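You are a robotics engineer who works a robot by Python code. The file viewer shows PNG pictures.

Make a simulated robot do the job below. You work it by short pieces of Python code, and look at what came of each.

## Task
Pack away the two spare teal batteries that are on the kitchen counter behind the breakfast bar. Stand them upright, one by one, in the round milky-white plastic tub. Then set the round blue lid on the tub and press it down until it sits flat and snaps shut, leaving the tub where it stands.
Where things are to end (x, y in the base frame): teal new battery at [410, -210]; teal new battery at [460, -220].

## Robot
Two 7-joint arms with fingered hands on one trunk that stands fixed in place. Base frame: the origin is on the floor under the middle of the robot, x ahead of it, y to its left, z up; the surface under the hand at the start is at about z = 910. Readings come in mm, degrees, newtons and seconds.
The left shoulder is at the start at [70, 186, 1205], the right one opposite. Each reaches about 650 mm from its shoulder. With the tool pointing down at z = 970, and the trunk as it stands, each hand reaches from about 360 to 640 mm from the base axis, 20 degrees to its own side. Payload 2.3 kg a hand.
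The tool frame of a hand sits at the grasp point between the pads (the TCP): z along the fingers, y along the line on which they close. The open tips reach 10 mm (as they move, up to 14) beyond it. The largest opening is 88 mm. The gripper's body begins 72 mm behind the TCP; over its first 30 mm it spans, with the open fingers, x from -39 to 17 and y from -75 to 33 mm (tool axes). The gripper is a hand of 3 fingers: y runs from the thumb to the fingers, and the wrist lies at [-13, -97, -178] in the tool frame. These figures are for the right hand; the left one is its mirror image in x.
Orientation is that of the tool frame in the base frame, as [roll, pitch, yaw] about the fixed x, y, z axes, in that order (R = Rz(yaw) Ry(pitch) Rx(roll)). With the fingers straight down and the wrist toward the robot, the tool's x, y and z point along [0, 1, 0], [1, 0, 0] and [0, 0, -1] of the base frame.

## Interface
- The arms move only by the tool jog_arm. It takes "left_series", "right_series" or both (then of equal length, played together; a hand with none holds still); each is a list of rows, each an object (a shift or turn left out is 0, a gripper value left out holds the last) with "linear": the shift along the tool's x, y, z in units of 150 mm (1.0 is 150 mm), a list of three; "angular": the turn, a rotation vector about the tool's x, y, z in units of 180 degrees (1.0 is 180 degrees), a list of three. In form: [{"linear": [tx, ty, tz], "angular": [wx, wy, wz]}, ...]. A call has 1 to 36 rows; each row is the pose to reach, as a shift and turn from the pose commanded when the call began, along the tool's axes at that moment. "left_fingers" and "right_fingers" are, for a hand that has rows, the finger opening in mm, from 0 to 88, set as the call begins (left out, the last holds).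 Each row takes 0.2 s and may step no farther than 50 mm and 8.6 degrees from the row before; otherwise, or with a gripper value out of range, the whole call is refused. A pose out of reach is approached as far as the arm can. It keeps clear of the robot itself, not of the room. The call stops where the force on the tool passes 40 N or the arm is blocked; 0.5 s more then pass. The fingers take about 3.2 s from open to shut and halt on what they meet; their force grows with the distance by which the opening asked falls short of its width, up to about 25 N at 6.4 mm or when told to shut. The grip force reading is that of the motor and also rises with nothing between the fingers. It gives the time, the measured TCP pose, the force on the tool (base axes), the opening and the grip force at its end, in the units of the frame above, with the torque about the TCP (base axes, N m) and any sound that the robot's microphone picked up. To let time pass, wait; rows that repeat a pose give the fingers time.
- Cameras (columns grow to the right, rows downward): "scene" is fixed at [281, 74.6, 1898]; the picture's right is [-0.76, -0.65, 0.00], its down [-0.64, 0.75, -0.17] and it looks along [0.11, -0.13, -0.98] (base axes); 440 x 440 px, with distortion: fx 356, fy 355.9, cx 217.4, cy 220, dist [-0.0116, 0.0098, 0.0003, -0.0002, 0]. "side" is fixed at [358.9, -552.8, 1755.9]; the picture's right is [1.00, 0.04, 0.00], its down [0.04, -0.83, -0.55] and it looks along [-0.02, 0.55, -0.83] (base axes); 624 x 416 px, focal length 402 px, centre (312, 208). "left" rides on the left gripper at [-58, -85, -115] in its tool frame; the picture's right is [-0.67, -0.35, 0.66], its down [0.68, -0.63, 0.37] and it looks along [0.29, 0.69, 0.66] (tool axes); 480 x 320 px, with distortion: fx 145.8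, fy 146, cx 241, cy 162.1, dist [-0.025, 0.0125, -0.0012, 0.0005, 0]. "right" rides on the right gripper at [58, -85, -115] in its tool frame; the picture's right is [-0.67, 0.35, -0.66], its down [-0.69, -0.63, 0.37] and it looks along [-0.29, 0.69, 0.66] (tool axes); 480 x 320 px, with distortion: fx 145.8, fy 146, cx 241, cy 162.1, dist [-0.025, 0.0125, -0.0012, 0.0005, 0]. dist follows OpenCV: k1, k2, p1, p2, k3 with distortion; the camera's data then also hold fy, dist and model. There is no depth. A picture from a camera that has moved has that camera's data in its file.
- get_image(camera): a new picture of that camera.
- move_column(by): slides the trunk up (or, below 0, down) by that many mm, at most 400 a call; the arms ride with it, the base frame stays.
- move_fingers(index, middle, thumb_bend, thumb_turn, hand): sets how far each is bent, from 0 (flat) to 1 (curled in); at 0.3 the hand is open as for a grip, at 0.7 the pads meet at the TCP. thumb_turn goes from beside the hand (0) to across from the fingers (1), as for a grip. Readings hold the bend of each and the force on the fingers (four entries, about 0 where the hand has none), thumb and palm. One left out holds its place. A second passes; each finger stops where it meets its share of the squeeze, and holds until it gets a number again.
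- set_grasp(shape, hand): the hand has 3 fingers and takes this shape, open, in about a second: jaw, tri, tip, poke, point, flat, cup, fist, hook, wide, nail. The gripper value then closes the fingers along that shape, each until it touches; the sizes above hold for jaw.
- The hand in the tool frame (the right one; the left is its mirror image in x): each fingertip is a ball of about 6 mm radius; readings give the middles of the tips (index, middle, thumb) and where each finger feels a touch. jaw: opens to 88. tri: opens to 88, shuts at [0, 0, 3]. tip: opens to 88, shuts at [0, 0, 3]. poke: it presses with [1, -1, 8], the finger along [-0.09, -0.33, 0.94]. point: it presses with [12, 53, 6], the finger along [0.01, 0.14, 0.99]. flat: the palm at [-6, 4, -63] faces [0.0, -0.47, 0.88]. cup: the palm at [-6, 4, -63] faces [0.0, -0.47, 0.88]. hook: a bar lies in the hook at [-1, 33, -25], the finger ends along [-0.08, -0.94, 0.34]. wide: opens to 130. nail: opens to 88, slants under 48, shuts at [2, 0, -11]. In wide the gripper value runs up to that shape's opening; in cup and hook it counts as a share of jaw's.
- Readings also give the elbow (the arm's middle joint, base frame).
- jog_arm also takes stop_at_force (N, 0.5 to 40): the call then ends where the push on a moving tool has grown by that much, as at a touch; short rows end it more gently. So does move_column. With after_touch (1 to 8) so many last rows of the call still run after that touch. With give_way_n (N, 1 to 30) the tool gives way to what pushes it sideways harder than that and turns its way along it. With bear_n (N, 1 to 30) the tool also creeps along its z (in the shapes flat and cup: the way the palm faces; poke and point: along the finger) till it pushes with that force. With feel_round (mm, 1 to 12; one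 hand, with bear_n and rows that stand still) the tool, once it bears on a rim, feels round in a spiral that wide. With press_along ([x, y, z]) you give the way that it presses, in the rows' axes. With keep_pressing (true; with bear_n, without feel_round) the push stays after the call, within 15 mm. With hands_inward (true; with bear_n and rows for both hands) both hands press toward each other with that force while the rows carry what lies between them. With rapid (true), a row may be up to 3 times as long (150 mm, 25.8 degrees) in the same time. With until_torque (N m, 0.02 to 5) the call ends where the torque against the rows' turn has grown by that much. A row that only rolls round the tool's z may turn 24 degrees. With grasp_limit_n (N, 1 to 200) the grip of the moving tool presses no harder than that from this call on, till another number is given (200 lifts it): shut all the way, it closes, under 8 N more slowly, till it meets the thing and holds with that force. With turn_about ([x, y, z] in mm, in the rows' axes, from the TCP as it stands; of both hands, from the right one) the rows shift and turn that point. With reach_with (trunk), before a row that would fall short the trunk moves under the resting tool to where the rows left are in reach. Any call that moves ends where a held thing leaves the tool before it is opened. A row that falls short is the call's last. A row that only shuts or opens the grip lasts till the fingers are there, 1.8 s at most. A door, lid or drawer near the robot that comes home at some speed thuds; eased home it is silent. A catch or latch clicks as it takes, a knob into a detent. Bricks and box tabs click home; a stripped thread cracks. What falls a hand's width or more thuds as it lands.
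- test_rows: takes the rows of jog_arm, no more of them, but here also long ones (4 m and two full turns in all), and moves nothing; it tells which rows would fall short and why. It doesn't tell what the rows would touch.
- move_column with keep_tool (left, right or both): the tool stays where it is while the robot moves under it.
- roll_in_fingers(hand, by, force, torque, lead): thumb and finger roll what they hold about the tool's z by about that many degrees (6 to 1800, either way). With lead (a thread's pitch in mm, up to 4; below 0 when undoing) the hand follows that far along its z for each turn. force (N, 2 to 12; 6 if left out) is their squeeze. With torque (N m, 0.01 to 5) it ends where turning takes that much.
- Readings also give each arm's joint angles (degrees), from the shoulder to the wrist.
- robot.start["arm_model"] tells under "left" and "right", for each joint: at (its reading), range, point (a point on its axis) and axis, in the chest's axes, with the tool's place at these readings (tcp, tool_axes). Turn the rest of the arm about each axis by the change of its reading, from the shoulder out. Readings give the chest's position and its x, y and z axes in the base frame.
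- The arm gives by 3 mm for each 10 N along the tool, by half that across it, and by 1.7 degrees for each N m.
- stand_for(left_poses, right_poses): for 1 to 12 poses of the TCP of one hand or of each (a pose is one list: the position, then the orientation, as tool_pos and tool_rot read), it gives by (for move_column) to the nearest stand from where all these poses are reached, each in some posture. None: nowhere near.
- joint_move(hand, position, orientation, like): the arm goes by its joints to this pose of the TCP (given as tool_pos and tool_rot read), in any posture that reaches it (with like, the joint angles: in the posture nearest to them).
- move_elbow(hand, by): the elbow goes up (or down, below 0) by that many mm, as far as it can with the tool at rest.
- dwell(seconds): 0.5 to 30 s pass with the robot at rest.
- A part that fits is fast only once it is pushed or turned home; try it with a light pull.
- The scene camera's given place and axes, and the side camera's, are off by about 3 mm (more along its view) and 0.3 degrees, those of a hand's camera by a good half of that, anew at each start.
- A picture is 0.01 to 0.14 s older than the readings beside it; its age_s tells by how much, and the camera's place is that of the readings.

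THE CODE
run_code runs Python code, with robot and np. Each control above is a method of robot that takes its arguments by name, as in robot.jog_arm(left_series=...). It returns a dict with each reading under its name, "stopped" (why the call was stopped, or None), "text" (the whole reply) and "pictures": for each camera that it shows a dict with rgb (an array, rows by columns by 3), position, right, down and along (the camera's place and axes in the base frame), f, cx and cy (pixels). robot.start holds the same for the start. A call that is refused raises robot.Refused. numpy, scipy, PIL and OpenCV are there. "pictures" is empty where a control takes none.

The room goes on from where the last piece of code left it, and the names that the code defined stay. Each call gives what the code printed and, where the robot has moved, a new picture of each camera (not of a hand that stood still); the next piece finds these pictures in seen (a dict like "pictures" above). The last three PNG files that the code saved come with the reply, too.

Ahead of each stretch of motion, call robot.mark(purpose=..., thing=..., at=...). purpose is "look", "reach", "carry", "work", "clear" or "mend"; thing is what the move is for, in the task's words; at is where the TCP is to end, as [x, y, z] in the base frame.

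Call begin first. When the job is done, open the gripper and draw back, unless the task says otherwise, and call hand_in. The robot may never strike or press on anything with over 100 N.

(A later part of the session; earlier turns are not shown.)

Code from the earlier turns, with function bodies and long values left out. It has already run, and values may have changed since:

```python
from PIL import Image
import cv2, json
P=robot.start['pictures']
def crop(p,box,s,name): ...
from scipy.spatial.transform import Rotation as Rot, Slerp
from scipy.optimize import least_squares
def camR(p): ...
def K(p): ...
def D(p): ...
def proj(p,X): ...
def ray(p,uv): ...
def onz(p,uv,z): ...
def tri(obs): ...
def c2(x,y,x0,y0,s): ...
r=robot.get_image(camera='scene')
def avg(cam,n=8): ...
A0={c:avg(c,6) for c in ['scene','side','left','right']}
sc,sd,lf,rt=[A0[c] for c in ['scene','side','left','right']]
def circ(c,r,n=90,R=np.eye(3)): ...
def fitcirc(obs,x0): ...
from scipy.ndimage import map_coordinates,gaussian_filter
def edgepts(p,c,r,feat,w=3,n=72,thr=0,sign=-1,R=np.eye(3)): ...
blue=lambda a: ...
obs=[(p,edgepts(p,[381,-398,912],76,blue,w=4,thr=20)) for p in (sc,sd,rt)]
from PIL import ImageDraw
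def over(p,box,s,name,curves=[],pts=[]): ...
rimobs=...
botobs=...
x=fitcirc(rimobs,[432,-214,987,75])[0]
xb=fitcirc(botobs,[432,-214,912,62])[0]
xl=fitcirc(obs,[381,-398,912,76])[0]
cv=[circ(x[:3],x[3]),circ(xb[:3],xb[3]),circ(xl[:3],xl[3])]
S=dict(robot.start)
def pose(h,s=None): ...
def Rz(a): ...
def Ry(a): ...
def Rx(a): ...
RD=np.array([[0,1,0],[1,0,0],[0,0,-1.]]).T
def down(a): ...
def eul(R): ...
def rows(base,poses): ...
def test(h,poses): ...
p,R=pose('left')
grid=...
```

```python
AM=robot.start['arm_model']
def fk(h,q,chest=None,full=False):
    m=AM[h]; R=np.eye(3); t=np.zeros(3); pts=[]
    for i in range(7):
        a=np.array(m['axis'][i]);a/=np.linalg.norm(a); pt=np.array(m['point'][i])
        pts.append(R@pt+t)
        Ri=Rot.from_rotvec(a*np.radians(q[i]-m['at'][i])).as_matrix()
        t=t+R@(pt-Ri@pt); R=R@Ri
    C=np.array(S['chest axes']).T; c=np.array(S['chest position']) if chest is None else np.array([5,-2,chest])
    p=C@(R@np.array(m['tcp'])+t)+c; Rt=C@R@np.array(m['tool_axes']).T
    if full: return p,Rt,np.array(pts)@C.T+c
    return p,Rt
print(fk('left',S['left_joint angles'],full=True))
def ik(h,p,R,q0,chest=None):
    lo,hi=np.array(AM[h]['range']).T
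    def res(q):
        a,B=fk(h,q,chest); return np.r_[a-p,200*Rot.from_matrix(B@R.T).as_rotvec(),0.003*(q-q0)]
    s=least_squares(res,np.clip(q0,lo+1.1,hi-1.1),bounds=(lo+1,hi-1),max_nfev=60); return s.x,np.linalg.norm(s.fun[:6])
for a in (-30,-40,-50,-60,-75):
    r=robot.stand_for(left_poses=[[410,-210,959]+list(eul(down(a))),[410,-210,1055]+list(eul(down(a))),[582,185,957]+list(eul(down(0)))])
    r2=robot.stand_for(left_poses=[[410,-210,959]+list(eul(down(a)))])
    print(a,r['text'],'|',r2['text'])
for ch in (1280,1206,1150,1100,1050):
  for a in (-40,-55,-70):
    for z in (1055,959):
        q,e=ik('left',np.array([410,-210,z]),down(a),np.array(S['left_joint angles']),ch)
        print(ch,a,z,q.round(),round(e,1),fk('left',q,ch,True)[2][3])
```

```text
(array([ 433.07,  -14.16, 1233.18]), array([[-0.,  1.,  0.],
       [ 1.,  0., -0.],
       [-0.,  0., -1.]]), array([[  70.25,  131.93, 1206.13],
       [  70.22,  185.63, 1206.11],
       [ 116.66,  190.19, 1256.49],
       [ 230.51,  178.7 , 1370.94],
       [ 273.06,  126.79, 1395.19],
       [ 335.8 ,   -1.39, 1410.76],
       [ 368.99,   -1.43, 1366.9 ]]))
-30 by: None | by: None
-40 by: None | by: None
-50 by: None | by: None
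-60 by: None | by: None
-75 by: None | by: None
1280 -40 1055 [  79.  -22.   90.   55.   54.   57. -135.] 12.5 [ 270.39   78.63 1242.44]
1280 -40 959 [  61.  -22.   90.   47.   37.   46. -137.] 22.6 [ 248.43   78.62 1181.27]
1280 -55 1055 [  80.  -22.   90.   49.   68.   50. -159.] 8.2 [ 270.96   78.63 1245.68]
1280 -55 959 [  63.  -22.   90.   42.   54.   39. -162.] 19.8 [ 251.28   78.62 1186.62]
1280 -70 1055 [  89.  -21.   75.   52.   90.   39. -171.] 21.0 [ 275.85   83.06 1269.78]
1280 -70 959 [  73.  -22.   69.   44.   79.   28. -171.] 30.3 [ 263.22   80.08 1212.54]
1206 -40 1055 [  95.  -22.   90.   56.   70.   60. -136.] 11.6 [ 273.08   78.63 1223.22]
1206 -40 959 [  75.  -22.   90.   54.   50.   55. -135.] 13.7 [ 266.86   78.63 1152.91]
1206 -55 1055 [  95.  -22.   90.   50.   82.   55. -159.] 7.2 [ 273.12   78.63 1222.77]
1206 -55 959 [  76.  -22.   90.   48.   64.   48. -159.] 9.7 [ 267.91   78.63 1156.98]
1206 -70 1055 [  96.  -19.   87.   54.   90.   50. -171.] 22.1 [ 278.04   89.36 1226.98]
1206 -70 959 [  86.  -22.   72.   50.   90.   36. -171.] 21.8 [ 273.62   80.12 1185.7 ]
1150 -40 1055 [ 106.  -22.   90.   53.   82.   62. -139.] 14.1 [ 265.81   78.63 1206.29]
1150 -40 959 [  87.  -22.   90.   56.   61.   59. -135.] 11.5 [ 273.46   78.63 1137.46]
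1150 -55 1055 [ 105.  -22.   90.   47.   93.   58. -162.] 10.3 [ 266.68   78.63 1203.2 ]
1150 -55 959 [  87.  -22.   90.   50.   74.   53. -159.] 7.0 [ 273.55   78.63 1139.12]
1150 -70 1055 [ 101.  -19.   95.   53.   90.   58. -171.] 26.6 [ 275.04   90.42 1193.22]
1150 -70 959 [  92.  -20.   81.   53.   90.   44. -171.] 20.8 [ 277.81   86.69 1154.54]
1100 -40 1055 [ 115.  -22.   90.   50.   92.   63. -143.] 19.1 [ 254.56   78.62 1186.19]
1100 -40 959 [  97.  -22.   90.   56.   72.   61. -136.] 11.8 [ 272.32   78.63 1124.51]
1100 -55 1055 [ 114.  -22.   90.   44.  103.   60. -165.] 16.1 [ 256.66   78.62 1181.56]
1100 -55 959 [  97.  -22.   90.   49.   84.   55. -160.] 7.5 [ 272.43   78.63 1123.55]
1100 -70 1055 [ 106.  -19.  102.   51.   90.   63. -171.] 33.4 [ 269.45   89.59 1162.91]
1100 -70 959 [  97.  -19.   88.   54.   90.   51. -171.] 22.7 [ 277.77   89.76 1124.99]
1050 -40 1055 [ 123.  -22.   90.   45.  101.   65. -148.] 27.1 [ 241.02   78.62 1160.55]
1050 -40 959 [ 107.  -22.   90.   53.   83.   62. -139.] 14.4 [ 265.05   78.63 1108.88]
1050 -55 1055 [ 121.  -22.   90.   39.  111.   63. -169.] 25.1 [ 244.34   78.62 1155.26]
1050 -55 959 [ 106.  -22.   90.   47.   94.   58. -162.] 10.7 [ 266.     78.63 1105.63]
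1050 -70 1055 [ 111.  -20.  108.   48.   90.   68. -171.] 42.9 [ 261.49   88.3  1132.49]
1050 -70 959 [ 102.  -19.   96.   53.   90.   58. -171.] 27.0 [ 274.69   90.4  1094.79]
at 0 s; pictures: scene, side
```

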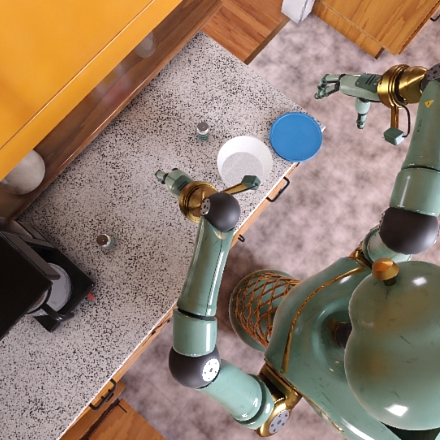

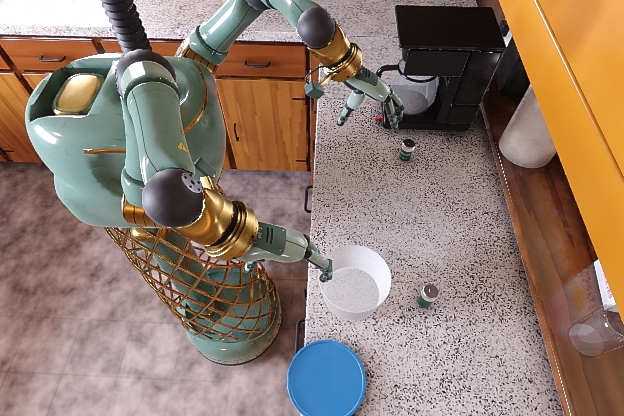

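```python
for a in (-45,-55,-62):
  for tx,ty in [(0,5),(0,-5),(0,8),(0,-8),(-4,0),(-7,0),(-4,4),(-4,-4),(-3,-6),(-3,6),(-6,6),(-6,-6)]:
    T=Rx(tx)@Ry(ty)
    t=test('left',[([582,185,1030],down(0)@T),([582,185,957],down(0)@T),([582,185,1055],down(0)@T),([500,0,1055],down(a/2)@T),([410,-208,1055],down(a)@T),([410,-208,959],down(a)@T)])
    q,e=ik('left',np.array([410,-208,959]),down(a)@T,np.array([76,-20,90,48,64,48,-150.]))
    print(a,tx,ty,(down(a)@T)[:,2],t[:120].split('\n')[0],q.round(),round(e,1))
```

```text
-45 0 5 [ 0.06  0.06 -1.  ] left hand would fall short: row 5, 6 (row 5: joint 2 at its end (1 is at the shoulder); short by 20.0 mm and 2.0 degrees [  75.  -22.   90.   55.   48.   56. -140.] 15.0
-45 0 -5 [-0.06 -0.06 -1.  ] left hand would fall short: row 6 (row 6: joint 2 at its end (1 is at the shoulder); short by 36.0 mm and 0.0 degrees; t [  76.  -22.   90.   48.   61.   49. -146.] 6.1
-45 0 8 [ 0.1   0.1  -0.99] left hand would fall short: row 5, 6 (row 5: joint 2 at its end (1 is at the shoulder); short by 27.0 mm and 3.0 degrees [  74.  -22.   90.   57.   44.   58. -139.] 18.2
-45 0 -8 [-0.1  -0.1  -0.99] every row is in reach [  76.  -22.   90.   46.   66.   48. -149.] 4.0
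-45 -4 0 [ 0.05 -0.05 -1.  ] every row is in reach [  74.  -22.   90.   53.   50.   51. -140.] 2.3
-45 -7 0 [ 0.09 -0.09 -0.99] every row is in reach [  75.  -21.   86.   56.   48.   49. -134.] 0.0
-45 -4 4 [ 0.1  0.  -1. ] left hand would fall short: row 6 (row 6: joint 2 at its end (1 is at the shoulder); short by 59.0 mm and 0.0 degrees; t [  73.  -22.   90.   55.   44.   54. -138.] 6.4
-45 -4 -4 [-0.  -0.1 -1. ] every row is in reach [  76.  -21.   88.   51.   57.   47. -142.] 0.0
-45 -3 -6 [-0.04 -0.11 -0.99] every row is in reach [  76.  -22.   89.   49.   60.   47. -145.] 0.0
-45 -3 6 [ 0.11  0.04 -0.99] left hand would fall short: row 5, 6 (row 5: joint 2 at its end (1 is at the shoulder); short by 10.0 mm and 1.0 degrees [  73.  -22.   90.   56.   43.   56. -138.] 10.4
-45 -6 6 [ 0.15  0.   -0.99] every row is in reach [  72.  -22.   90.   57.   39.   56. -136.] 4.9
-45 -6 -6 [-0.   -0.15 -0.99] every row is in reach [  75.  -19.   88.   54.   55.   45. -140.] 0.0
-55 0 5 [ 0.07  0.05 -1.  ] left hand would fall short: row 5, 6 (row 5: joint 2 at its end (1 is at the shoulder); short by 11.0 mm and 1.0 degrees [  76.  -22.   90.   51.   57.   51. -155.] 10.5
-55 0 -5 [-0.07 -0.05 -1.  ] left hand would fall short: row 5, 6 (row 5: joint 2 at its end (1 is at the shoulder); short by 3.0 mm and 0.0 degrees; [  76.  -22.   90.   44.   73.   46. -165.] 7.0
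-55 0 8 [ 0.11  0.08 -0.99] left hand would fall short: row 5, 6 (row 5: joint 2 at its end (1 is at the shoulder); short by 16.0 mm and 2.0 degrees [  75.  -22.   90.   53.   52.   53. -153.] 12.2
-55 0 -8 [-0.11 -0.08 -0.99] left hand would fall short: row 6 (row 6: joint 2 at its end (1 is at the shoulder); short by 53.0 mm and 0.0 degrees; t [  77.  -22.   90.   41.   79.   45. -168.] 6.6
-55 -4 0 [ 0.04 -0.06 -1.  ] every row is in reach [  76.  -22.   88.   48.   63.   45. -157.] 0.0
-55 -7 0 [ 0.07 -0.1  -0.99] every row is in reach [  75.  -19.   87.   54.   59.   43. -152.] 0.0
-55 -4 4 [ 0.1  -0.02 -1.  ] every row is in reach [  75.  -22.   90.   51.   55.   48. -154.] 1.5
-55 -4 -4 [-0.02 -0.1  -1.  ] every row is in reach [  75.  -21.   91.   46.   68.   44. -162.] 0.0
-55 -3 -6 [-0.06 -0.1  -0.99] every row is in reach [  76.  -22.   90.   43.   74.   44. -166.] 0.4
-55 -3 6 [ 0.12  0.02 -0.99] every row is in reach [  74.  -22.   90.   52.   52.   50. -153.] 4.7
-55 -6 6 [ 0.15 -0.03 -0.99] every row is in reach [  77.  -21.   84.   54.   53.   46. -147.] 0.0
-55 -6 -6 [-0.03 -0.15 -0.99] every row is in reach [  76.  -19.   88.   49.   71.   40. -161.] 0.0
-62 0 5 [ 0.08  0.04 -1.  ] left hand would fall short: row 5, 6 (row 5: joint 2 at its end (1 is at the shoulder); short by 8.0 mm and 1.0 degrees; [  76.  -22.   90.   49.   64.   48. -167.] 9.0
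-62 0 -5 [-0.08 -0.04 -1.  ] left hand would fall short: row 5, 6 (row 5: joint 7 at its end (1 is at the shoulder); short by 27.0 mm and 4.0 degrees [  82.  -22.   80.   44.   88.   41. -171.] 12.7
-62 0 8 [ 0.12  0.07 -0.99] left hand would fall short: row 5, 6 (row 5: joint 2 at its end (1 is at the shoulder); short by 9.0 mm and 1.0 degrees; [  76.  -22.   90.   51.   59.   50. -164.] 9.6
-62 0 -8 [-0.12 -0.07 -0.99] left hand would fall short: row 5, 6 (row 5: joint 7 at its end (1 is at the shoulder); short by 37.0 mm and 5.0 degrees [  81.  -21.   80.   45.   90.   40. -171.] 16.5
-62 -4 0 [ 0.03 -0.06 -1.  ] every row is in reach [  79.  -22.   83.   45.   79.   40. -171.] 0.5
-62 -7 0 [ 0.06 -0.11 -0.99] every row is in reach [  77.  -19.   85.   50.   72.   38. -167.] 0.0
-62 -4 4 [ 0.09 -0.03 -1.  ] every row is in reach [  75.  -22.   90.   48.   64.   45. -167.] 0.2
-62 -4 -4 [-0.03 -0.09 -1.  ] left hand would fall short: row 5, 6 (row 5: joint 7 at its end (1 is at the shoulder); short by 4.0 mm and 1.0 degrees; [  83.  -21.   76.   46.   90.   35. -171.] 5.6
-62 -3 -6 [-0.07 -0.1  -0.99] left hand would fall short: row 5, 6 (row 5: joint 7 at its end (1 is at the shoulder); short by 16.0 mm and 2.0 degrees [  82.  -20.   78.   46.   90.   37. -171.] 9.8
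-62 -3 6 [ 0.12  0.   -0.99] every row is in reach [  75.  -22.   90.   49.   61.   47. -165.] 2.6
-62 -6 6 [ 0.14 -0.04 -0.99] every row is in reach [  77.  -20.   85.   53.   61.   42. -160.] 0.0
-62 -6 -6 [-0.04 -0.14 -0.99] left hand would fall short: row 6 (row 6: joint 7 at its end (1 is at the shoulder); short by 66.0 mm and 1.0 degrees; a [  82.  -19.   77.   48.   90.   33. -171.] 6.1
at 0 s; pictures: scene, side
```

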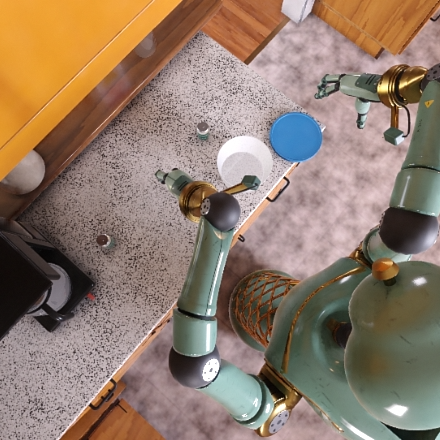

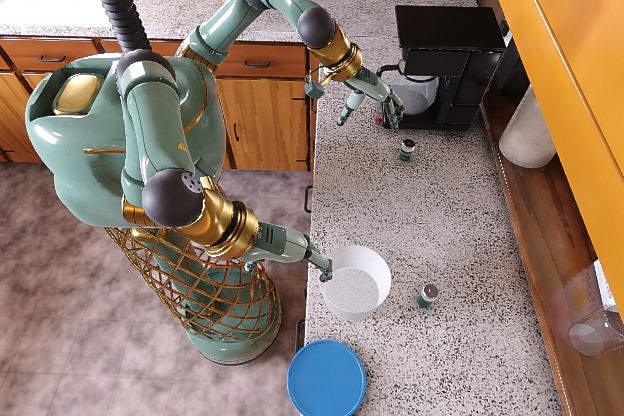

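```python
from scipy.ndimage import gaussian_filter1d
def plan(start,wps,v=36,w=6.5,acc=0.4,smooth=0.45,vend=None):
    # start=(p,R); polyline with rounded corners, eased speed; returns poses, one per row
    ps=[np.array(start[0],float)]+[np.array(a,float) for a,b in wps]; Rs=[start[1]]+[b for a,b in wps]
    d=[max(np.linalg.norm(ps[i+1]-ps[i])/v,np.degrees(Rot.from_matrix(Rs[i].T@Rs[i+1]).magnitude())/w,1e-3) for i in range(len(wps))]
    s=np.r_[0,np.cumsum(d)]; L=s[-1]; u=np.linspace(0,L,1001)
    Pp=np.array([np.interp(u,s,np.array(ps)[:,k]) for k in range(3)]).T
    Q=Slerp(s,Rot.from_matrix(Rs))(np.clip(u,0,L)).as_quat()
    for i in range(1,len(Q)):
        if Q[i]@Q[i-1]<0: Q[i]*=-1
    X=np.c_[Pp,Q]
    if len(wps)>1 and smooth>0:
        Xe=np.r_[2*X[0]-X[:0:-1],X,2*X[-1]-X[-2::-1]]
        X=gaussian_filter1d(Xe,min(smooth/L*1000,240),axis=0)[1000:2001]
    n=1
    while True:
        sp=np.array([min(1,acc*(i+.7),acc*(n-i-.3)) for i in range(n)])
        if sp.sum()>=L: break
        n+=1
    ss=np.cumsum(sp)/sp.sum()*L
    Y=np.array([np.interp(ss,u,X[:,k]) for k in range(7)]).T
    return [(y[:3],Rot.from_quat(y[3:]).as_matrix()) for y in Y]
def upd(r,hs):
    S.update({k:v for k,v in r.items()})
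    print('t',r.get('clock'),'stopped:',r['stopped'],'chest',r.get('chest position'),{k:v for k,v in r.items() if k not in robot.start})
    for h in hs:
        print(' ',h,{k:r.get(h+'_'+k) for k in ['tool_pos','tool_rot','force','wrist_torque','grip_width','grip_force','finger forces','fingertips','bend','joint angles']})
    return r
def jog(h,poses,fingers=None,**kw):
    a={h+'_series':rows(pose(h),poses)}
    if fingers is not None: a[h+'_fingers']=fingers
    return upd(robot.jog_arm(**a,**kw),[h])
def go(h,wps,fingers=None,v=36,w=6.5,smooth=.45,**kw):
    ps=plan(pose(h),wps,v=v,w=w,smooth=smooth); print(len(ps),'rows')
    return jog(h,ps,fingers,**kw)
TL=Rx(-5)
robot.mark(purpose='reach',thing='teal battery (left one)',at=[582,185,957])
r=go('left',[([580,182,1050],down(-5)@TL),([582,185,1005],down(-5)@TL)],fingers=62)
print(r['text'])
```

```text
12 rows
t 3.6 stopped: None chest [4.9, 0.3, 1205.6] {"left joints allow a turn about the tool's z of": [0.0, -60.0]}
  left {'tool_pos': [580.9, 184.4, 1004.0], 'tool_rot': [175.0, 0.0, 85.0], 'force': [-0.1, -1.0, 0.6], 'wrist_torque': [-0.06, 0.01, -0.02], 'grip_width': 63.1, 'grip_force': 0.0, 'finger forces': [0.1, 0.0, 0.0, 0.1, 0.1, 0.0], 'fingertips': [[-5.7, 35.7, 4.1], [8.2, 37.2, 2.4], [1.0, -36.5, 3.2]], 'bend': [0.42, 0.42, 0.42, 0.99], 'joint angles': [101.3, 30.3, 58.3, 64.7, 83.1, 34.8, -139.1]}
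clock: 3.6
left_tool_pos: [580.9, 184.4, 1004.0]
left_tool_rot: [175.0, 0.0, 85.0]
left_force: [-0.1, -1.0, 0.6]
left_wrist_torque: [-0.06, 0.01, -0.02]
left_grip_width: 63.1
left_grip_force: 0.0
left_shape: jaw
left_bend: [0.42, 0.42, 0.42, 0.99]
left_finger forces: [0.1, 0.0, 0.0, 0.1, 0.1, 0.0]
left_fingertips: [[-5.7, 35.7, 4.1], [8.2, 37.2, 2.4], [1.0, -36.5, 3.2]]
left_joint angles: [101.3, 30.3, 58.3, 64.7, 83.1, 34.8, -139.1]
left_elbow: [275.6, 284.8, 1237.7]
right_tool_pos: [314.3, -326.6, 1266.1]
right_tool_rot: [-179.8, 0.0, 90.1]
right_force: [-0.3, 0.0, 0.3]
right_wrist_torque: [-0.01, 0.0, 0.02]
right_grip_width: 87.6
right_grip_force: 0.0
right_shape: jaw
right_bend: [0.3, 0.3, 0.3, 0.97]
right_finger forces: [0.1, 0.0, 0.1, 0.0, 0.0, 0.0]
right_fingertips: [[5.7, 49.2, 2.1], [-9.0, 50.2, 2.4], [0.1, -49.8, 1.1]]
right_joint angles: [168.0, -15.1, -67.9, 99.8, -128.1, 76.7, 107.8]
right_elbow: [127.4, -146.6, 1424.9]
left joints allow a turn about the tool's z of: [0.0, -60.0]
trunk travel left (down, up): [-763.0, 77.0]
chest position: [4.9, 0.3, 1205.6]
chest axes: [[1.0, 0.0, -0.0046], [0.0, 1.0, -0.0002], [0.0046, 0.0002, 1.0]]
at 4 s; pictures: scene, left, side
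```

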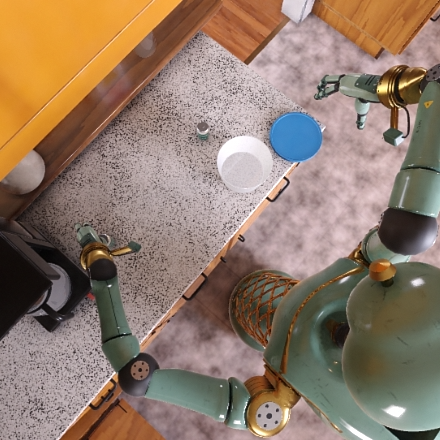

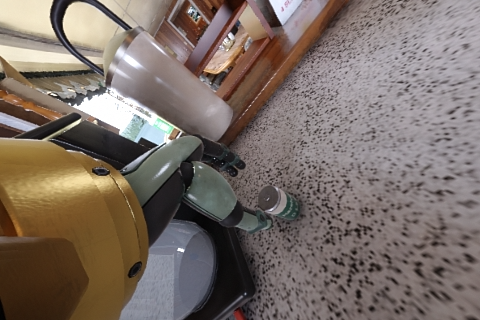

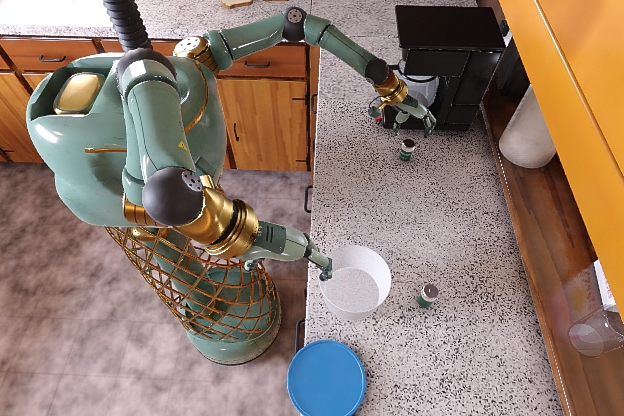

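```python
A1={c:avg(c,4) for c in ['scene','side','left']}
def tips(h):
    p,R=pose(h); return p+np.array(S[h+'_fingertips'])@R.T
cv=[circ([582,185.4,z],16.5,40) for z in (910,969.5)]+[tips('left')]
over(A1['left'],(210,145,330,250),9,'a.png',cv)
over(A1['side'],(360,70,450,170),10,'b.png',cv)
over(A1['scene'],(205,125,285,205),12,'c.png',[circ([432.3,-214.4,993],74)])
```

```text
at 4 s; pictures: a.png, b.png, c.png
```

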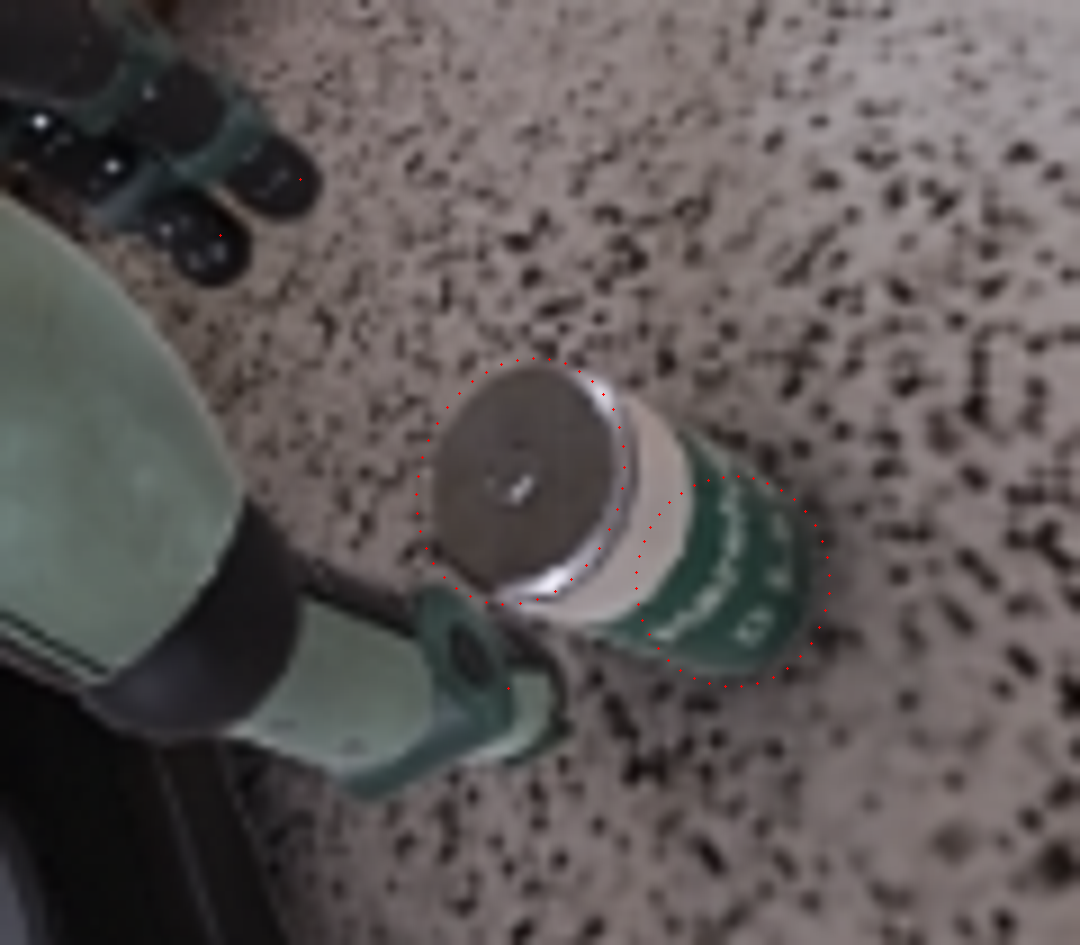

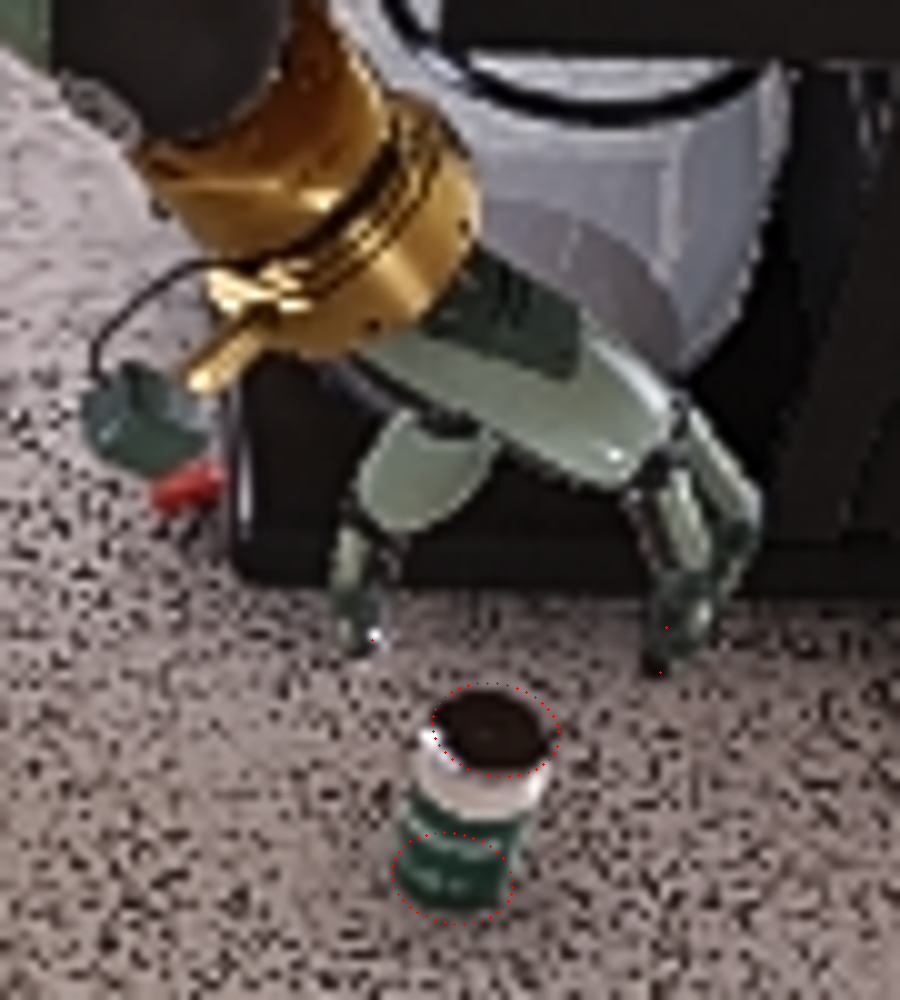

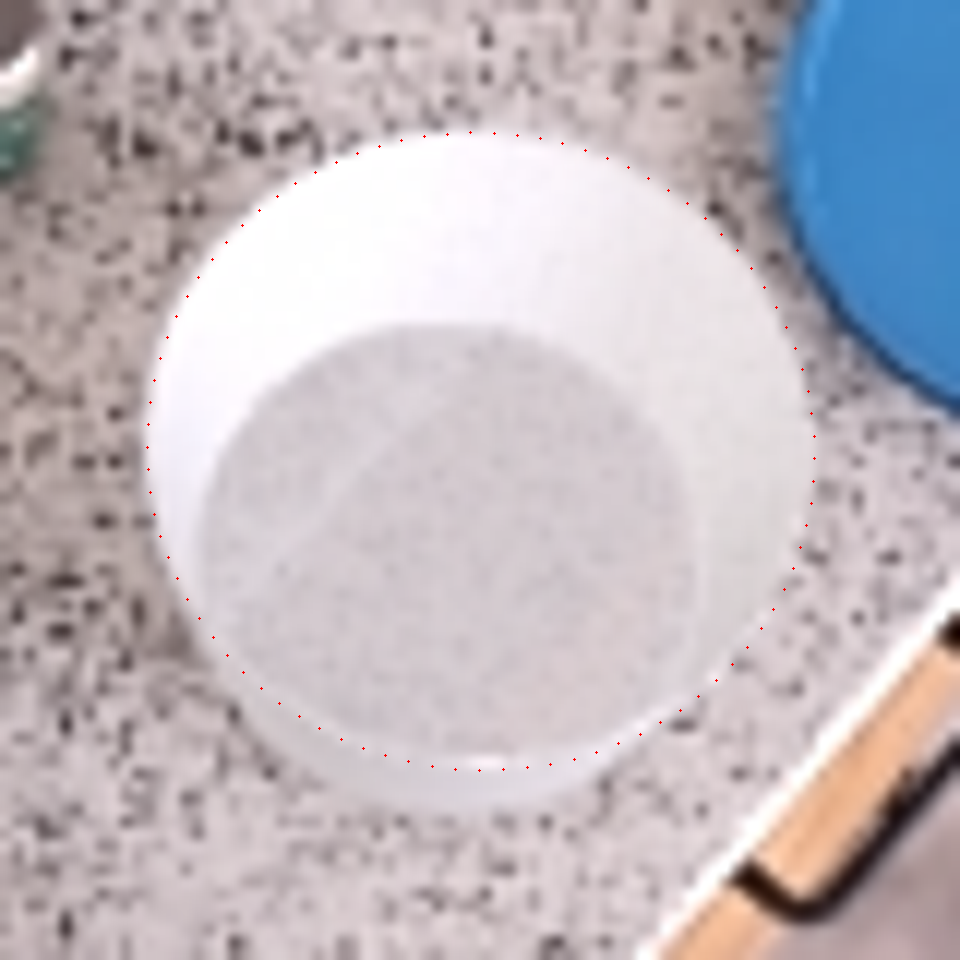

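```python
r=go('left',[([582.3,184,956],down(-5)@TL)],v=25)
r=jog('left',[pose('left')],fingers=20,grasp_limit_n=14)
print(r['text'])
crop(robot.get_image(camera='left')['pictures']['left'],(180,135,300,250),8,'a.png')
```

```text
5 rows
t 5.1 stopped: None chest [5.1, 0.1, 1205.6] {"left joints allow a turn about the tool's z of": [0.0, -60.0]}
  left {'tool_pos': [582.7, 184.7, 957.7], 'tool_rot': [175.0, 0.1, 85.0], 'force': [0.3, 0.3, -0.4], 'wrist_torque': [0.0, 0.01, 0.01], 'grip_width': 63.1, 'grip_force': 0.1, 'finger forces': [0.1, 0.1, 0.1, 0.1, 0.0, 0.1], 'fingertips': [[-5.7, 35.7, 4.1], [8.2, 37.2, 2.4], [1.0, -36.5, 3.2]], 'bend': [0.42, 0.42, 0.42, 0.99], 'joint angles': [94.2, 27.7, 56.7, 59.6, 80.0, 28.7, -136.5]}
t 6.6 stopped: None chest [5.4, 0.4, 1205.6] {'left_mean force': [0.09, -0.06, -0.27], 'left_touch': [[-4.2, 15.2, 3.4], [7.1, 13.1, 3.6], [0.0, -16.6, 2.8]], 'right_mean force': [-0.04, 0.07, -0.03], "left joints allow a turn about the tool's z of": [0.0, -60.0]}
  left {'tool_pos': [582.7, 185.0, 957.3], 'tool_rot': [175.0, 0.1, 85.0], 'force': [0.4, -0.6, 0.9], 'wrist_torque': [-0.02, 0.0, 0.0], 'grip_width': 25.3, 'grip_force': 14.2, 'finger forces': [9.1, 3.8, 0.1, 0.0, 12.6, 0.0], 'fingertips': [[-4.5, 17.4, 2.1], [9.7, 16.8, 2.8], [0.3, -21.2, 1.8]], 'bend': [0.59, 0.61, 0.57, 1.0], 'joint angles': [94.3, 27.7, 56.7, 59.7, 79.9, 28.7, -136.4]}
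clock: 6.6
left_tool_pos: [582.7, 185.0, 957.3]
left_tool_rot: [175.0, 0.1, 85.0]
left_force: [0.4, -0.6, 0.9]
left_mean force: [0.09, -0.06, -0.27]
left_wrist_torque: [-0.02, 0.0, 0.0]
left_grip_width: 25.3
left_grip_force: 14.2
left_shape: jaw
left_bend: [0.59, 0.61, 0.57, 1.0]
left_finger forces: [9.1, 3.8, 0.1, 0.0, 12.6, 0.0]
left_fingertips: [[-4.5, 17.4, 2.1], [9.7, 16.8, 2.8], [0.3, -21.2, 1.8]]
left_touch: [[-4.2, 15.2, 3.4], [7.1, 13.1, 3.6], [0.0, -16.6, 2.8]]
left_joint angles: [94.3, 27.7, 56.7, 59.7, 79.9, 28.7, -136.4]
left_elbow: [282.0, 274.4, 1208.9]
right_tool_pos: [314.6, -326.5, 1266.1]
right_tool_rot: [-179.8, 0.0, 90.1]
right_force: [0.0, -0.4, 0.4]
right_mean force: [-0.04, 0.07, -0.03]
right_wrist_torque: [0.03, 0.0, 0.01]
right_grip_width: 87.6
right_grip_force: 0.1
right_shape: jaw
right_bend: [0.3, 0.3, 0.3, 0.97]
right_finger forces: [0.0, 0.0, 0.0, 0.0, 0.0, 0.0]
right_fingertips: [[5.7, 49.2, 2.1], [-9.0, 50.2, 2.4], [0.1, -49.8, 1.1]]
right_joint angles: [168.0, -15.1, -68.0, 99.8, -128.1, 76.7, 107.8]
right_elbow: [124.9, -148.0, 1424.4]
left joints allow a turn about the tool's z of: [0.0, -60.0]
trunk travel left (down, up): [-763.0, 77.0]
chest position: [5.4, 0.4, 1205.6]
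chest axes: [[1.0, 0.0, -0.0051], [0.0, 1.0, -0.0002], [0.0051, 0.0002, 1.0]]
at 7 s; pictures: scene, left, side, a.png
```

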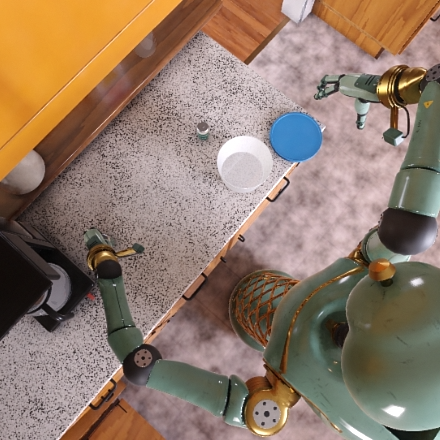

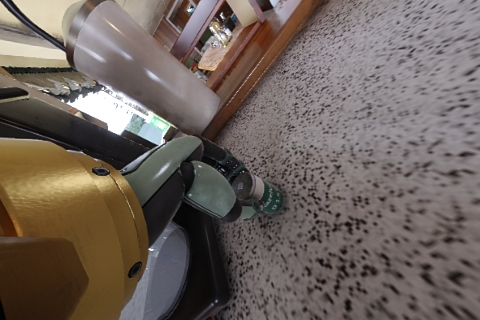

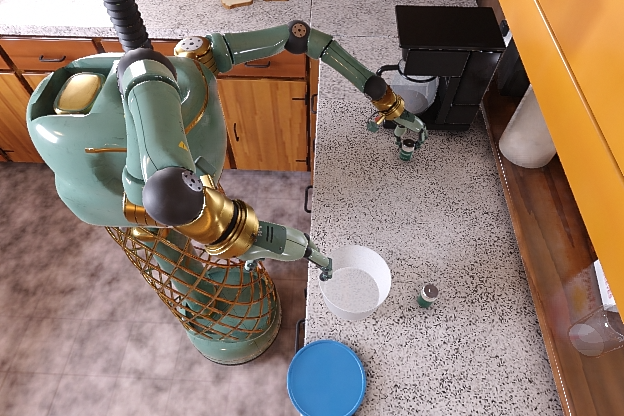

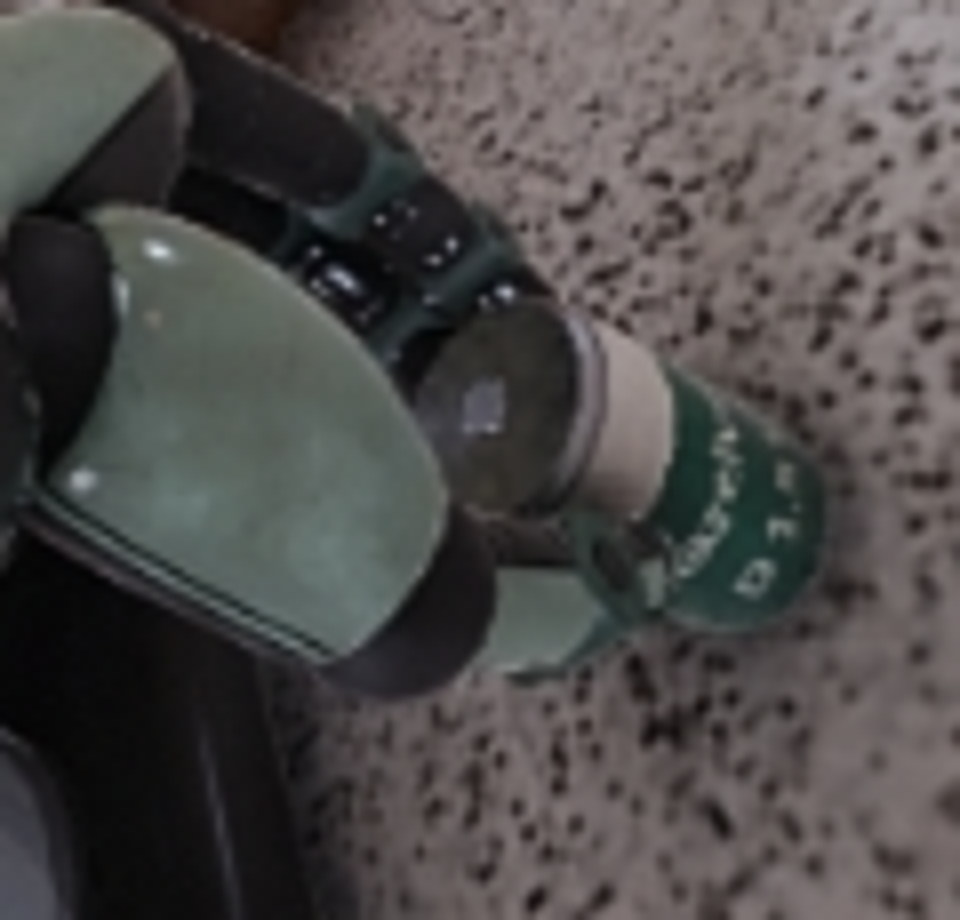

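```python
G0=seen['left']; gp0=pose('left')
robot.mark(purpose='carry',thing='teal battery (left one)',at=[411,-211,959])
r=go('left',[([580,180,1025],down(-5)@TL),([510,0,1058],down(-30)@TL),([411,-211,1056],down(-56)@TL)],v=34)
A2={c:avg(c,4) for c in ['scene','side','left']}
p,R=pose('left')
def carried(X): return (X-gp0[0])@gp0[1]@R.T+p
cv=[carried(circ([582,185.4,z],16.5,40)) for z in (910,969.5)]+[tips('left'),circ([432.3,-214.4,993],74),circ([432.3,-214.4,912],61),circ([380.5,-397.5,910],77)]
over(A2['left'],(160,60,480,320),4,'a.png',cv)
crop(A2['left'],(180,135,300,250),8,'b.png')
over(A2['side'],(280,170,420,330),7,'c.png',cv)
```

```text
17 rows
t 8.4 stopped: stopped in row 8 (left hand): the held thing left the tool; the commanded pose is now the measured one chest [5.9, -2.5, 1205.5] {"left joints allow a turn about the tool's z of": [10.0, -80.0], 'stopped in row 8 (left hand)': 'the held thing left the tool; the commanded pose is now the measured one'}
  left {'tool_pos': [523.0, 33.6, 1050.7], 'tool_rot': [175.2, -0.4, 65.0], 'force': [0.1, 0.4, -0.4], 'wrist_torque': [0.03, 0.04, -0.01], 'grip_width': 18.3, 'grip_force': 0.0, 'finger forces': [0.0, 0.0, 0.0, 0.0, 0.1, 0.0], 'fingertips': [[-5.8, 15.0, 3.5], [9.1, 14.5, 2.7], [-0.2, -15.5, 1.8]], 'bend': [0.62, 0.62, 0.61, 1.0], 'joint angles': [110.7, 19.7, 61.7, 81.1, 83.1, 39.2, -134.2]}
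at 9 s; pictures: scene, left, side, a.png, b.png, c.png
```

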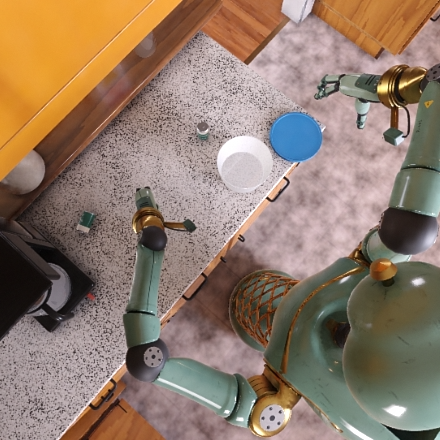

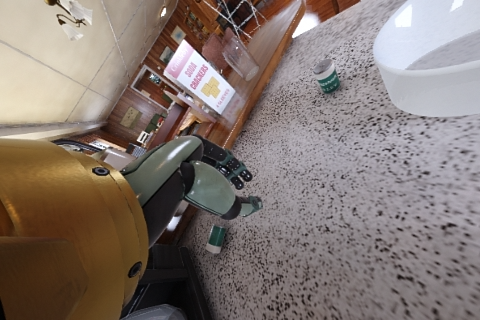

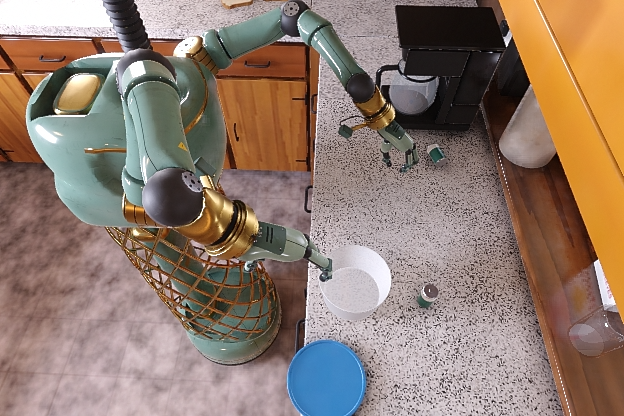

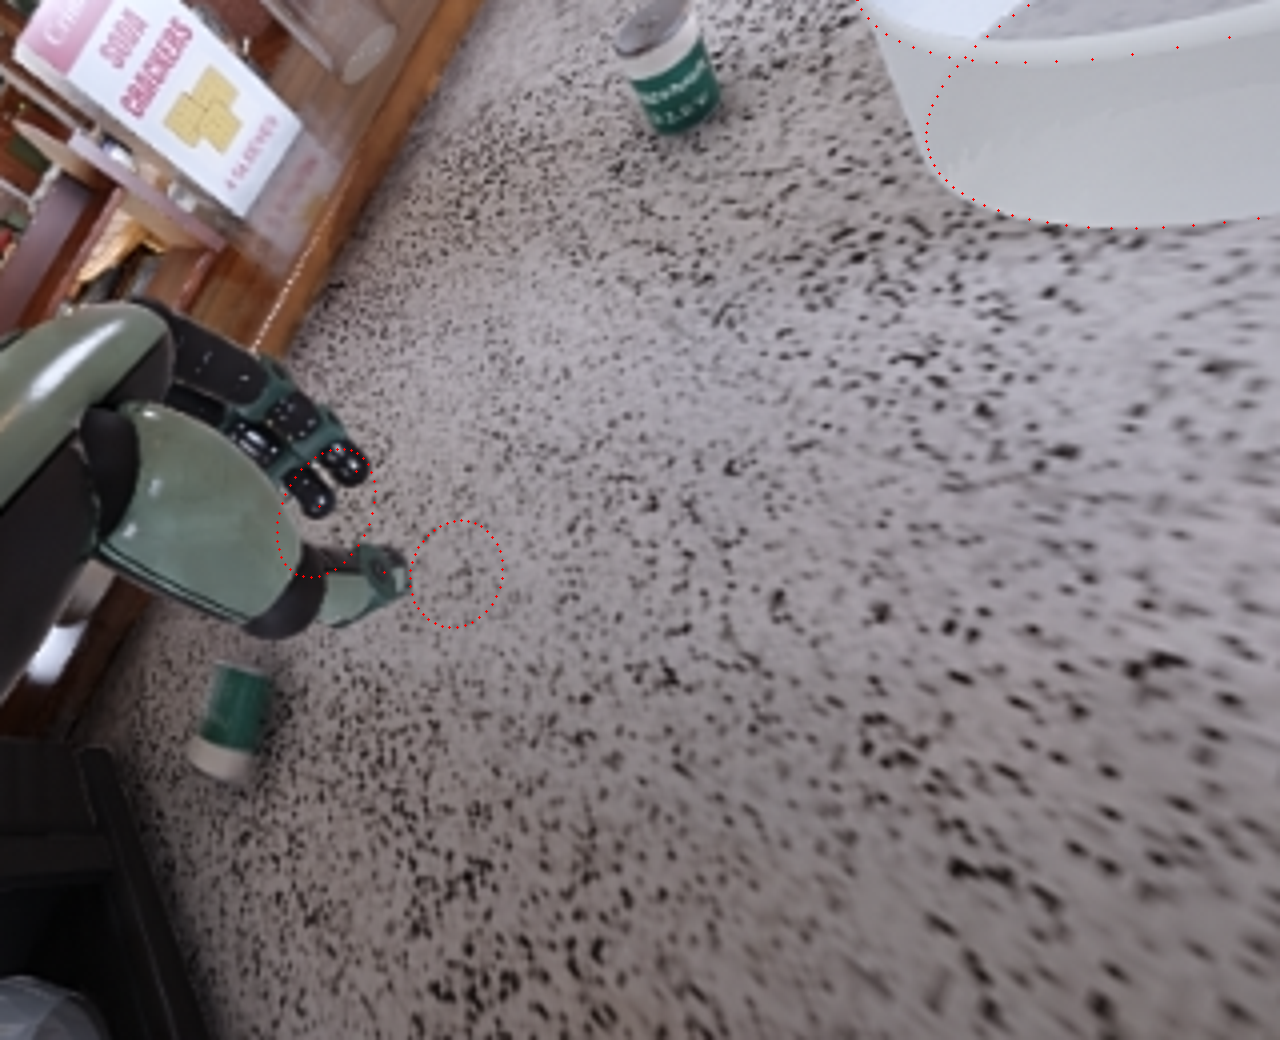

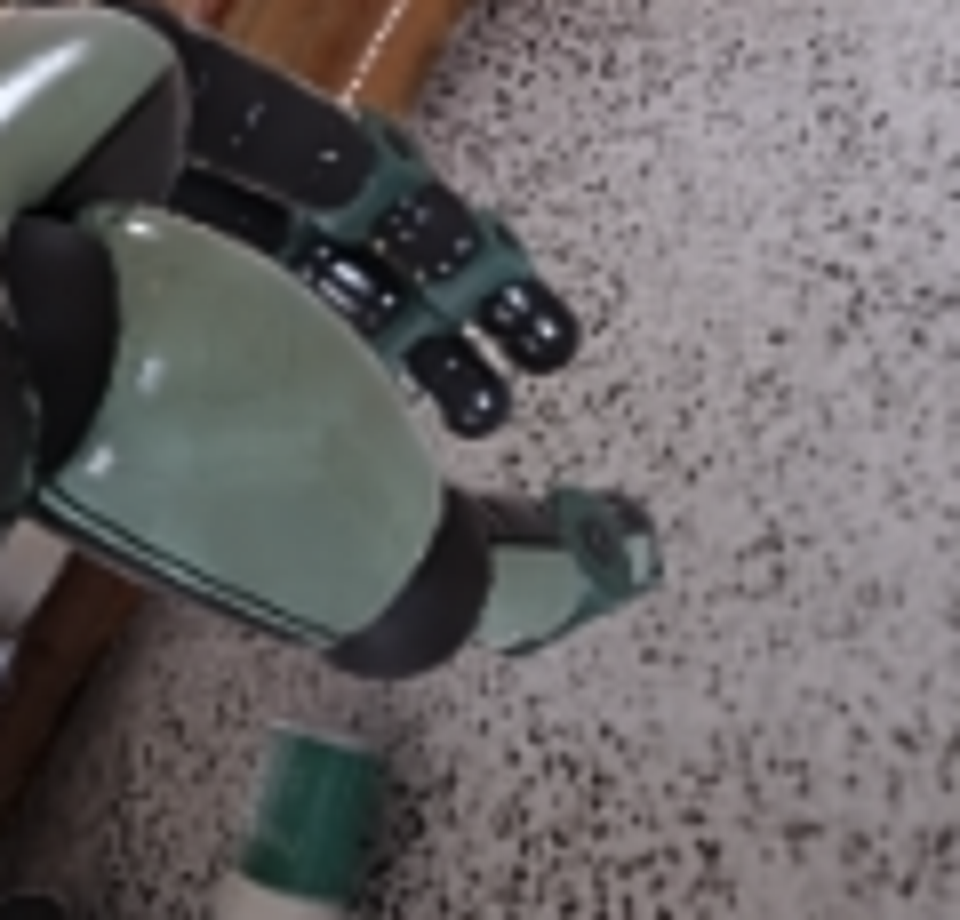

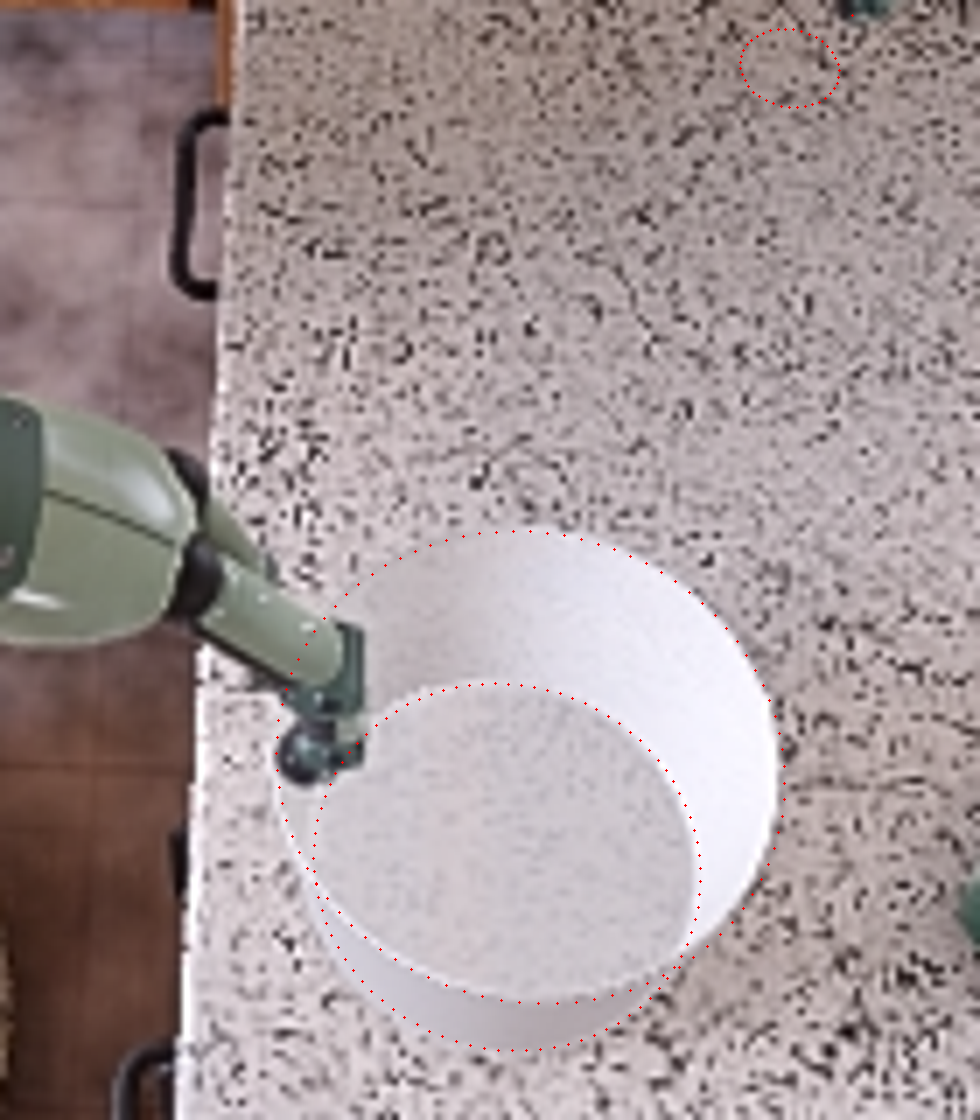

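```python
A3={c:avg(c,2) for c in ['scene','side','left']}
def side_by_side(ims,name):
    W=sum(i.width for i in ims);H=max(i.height for i in ims);o=Image.new('RGB',(W,H));x=0
    for i in ims:o.paste(i,(x,0));x+=i.width
    o.save(name)
side_by_side([over(a['side'],(400,115,500,190),6,None) for a in (seen,A3)],'a.png')
side_by_side([over(a['scene'],(20,170,120,270),6,None) for a in (seen,A3)],'b.png')
side_by_side([over(a['left'],(170,190,270,280),6,None) for a in (seen,A3)],'c.png')
print(onz(A3['scene'],(86,222),926),onz(A3['side'],(435,153),926)); print(r['text'])
```

```text
[666.65 184.   926.  ] [661.45 190.54 926.  ]
clock: 8.4
left_tool_pos: [523.0, 33.6, 1050.7]
left_tool_rot: [175.2, -0.4, 65.0]
left_force: [0.1, 0.4, -0.4]
left_wrist_torque: [0.03, 0.04, -0.01]
left_grip_width: 18.3
left_grip_force: 0.0
left_shape: jaw
left_bend: [0.62, 0.62, 0.61, 1.0]
left_finger forces: [0.0, 0.0, 0.0, 0.0, 0.1, 0.0]
left_fingertips: [[-5.8, 15.0, 3.5], [9.1, 14.5, 2.7], [-0.2, -15.5, 1.8]]
left_joint angles: [110.7, 19.7, 61.7, 81.1, 83.1, 39.2, -134.2]
left_elbow: [281.9, 243.9, 1274.4]
right_tool_pos: [314.4, -329.8, 1266.7]
right_tool_rot: [-179.8, 0.0, 90.1]
right_force: [0.2, -0.3, -0.5]
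right_wrist_torque: [0.01, 0.04, 0.03]
right_grip_width: 87.6
right_grip_force: 0.0
right_shape: jaw
right_bend: [0.3, 0.3, 0.3, 0.97]
right_finger forces: [0.0, 0.0, 0.1, 0.0, 0.0, 0.0]
right_fingertips: [[5.7, 49.2, 2.1], [-9.0, 50.2, 2.4], [0.1, -49.8, 1.1]]
right_joint angles: [167.9, -15.1, -67.9, 99.7, -128.1, 76.6, 107.9]
right_elbow: [124.8, -145.0, 1423.7]
left joints allow a turn about the tool's z of: [10.0, -80.0]
trunk travel left (down, up): [-763.0, 77.0]
chest position: [5.9, -2.5, 1205.5]
chest axes: [[1.0, 0.0, -0.0045], [0.0, 1.0, 0.0015], [0.0045, -0.0015, 1.0]]
stopped in row 8 (left hand): the held thing left the tool; the commanded pose is now the measured one
at 10 s; pictures: a.png, b.png, c.png
```

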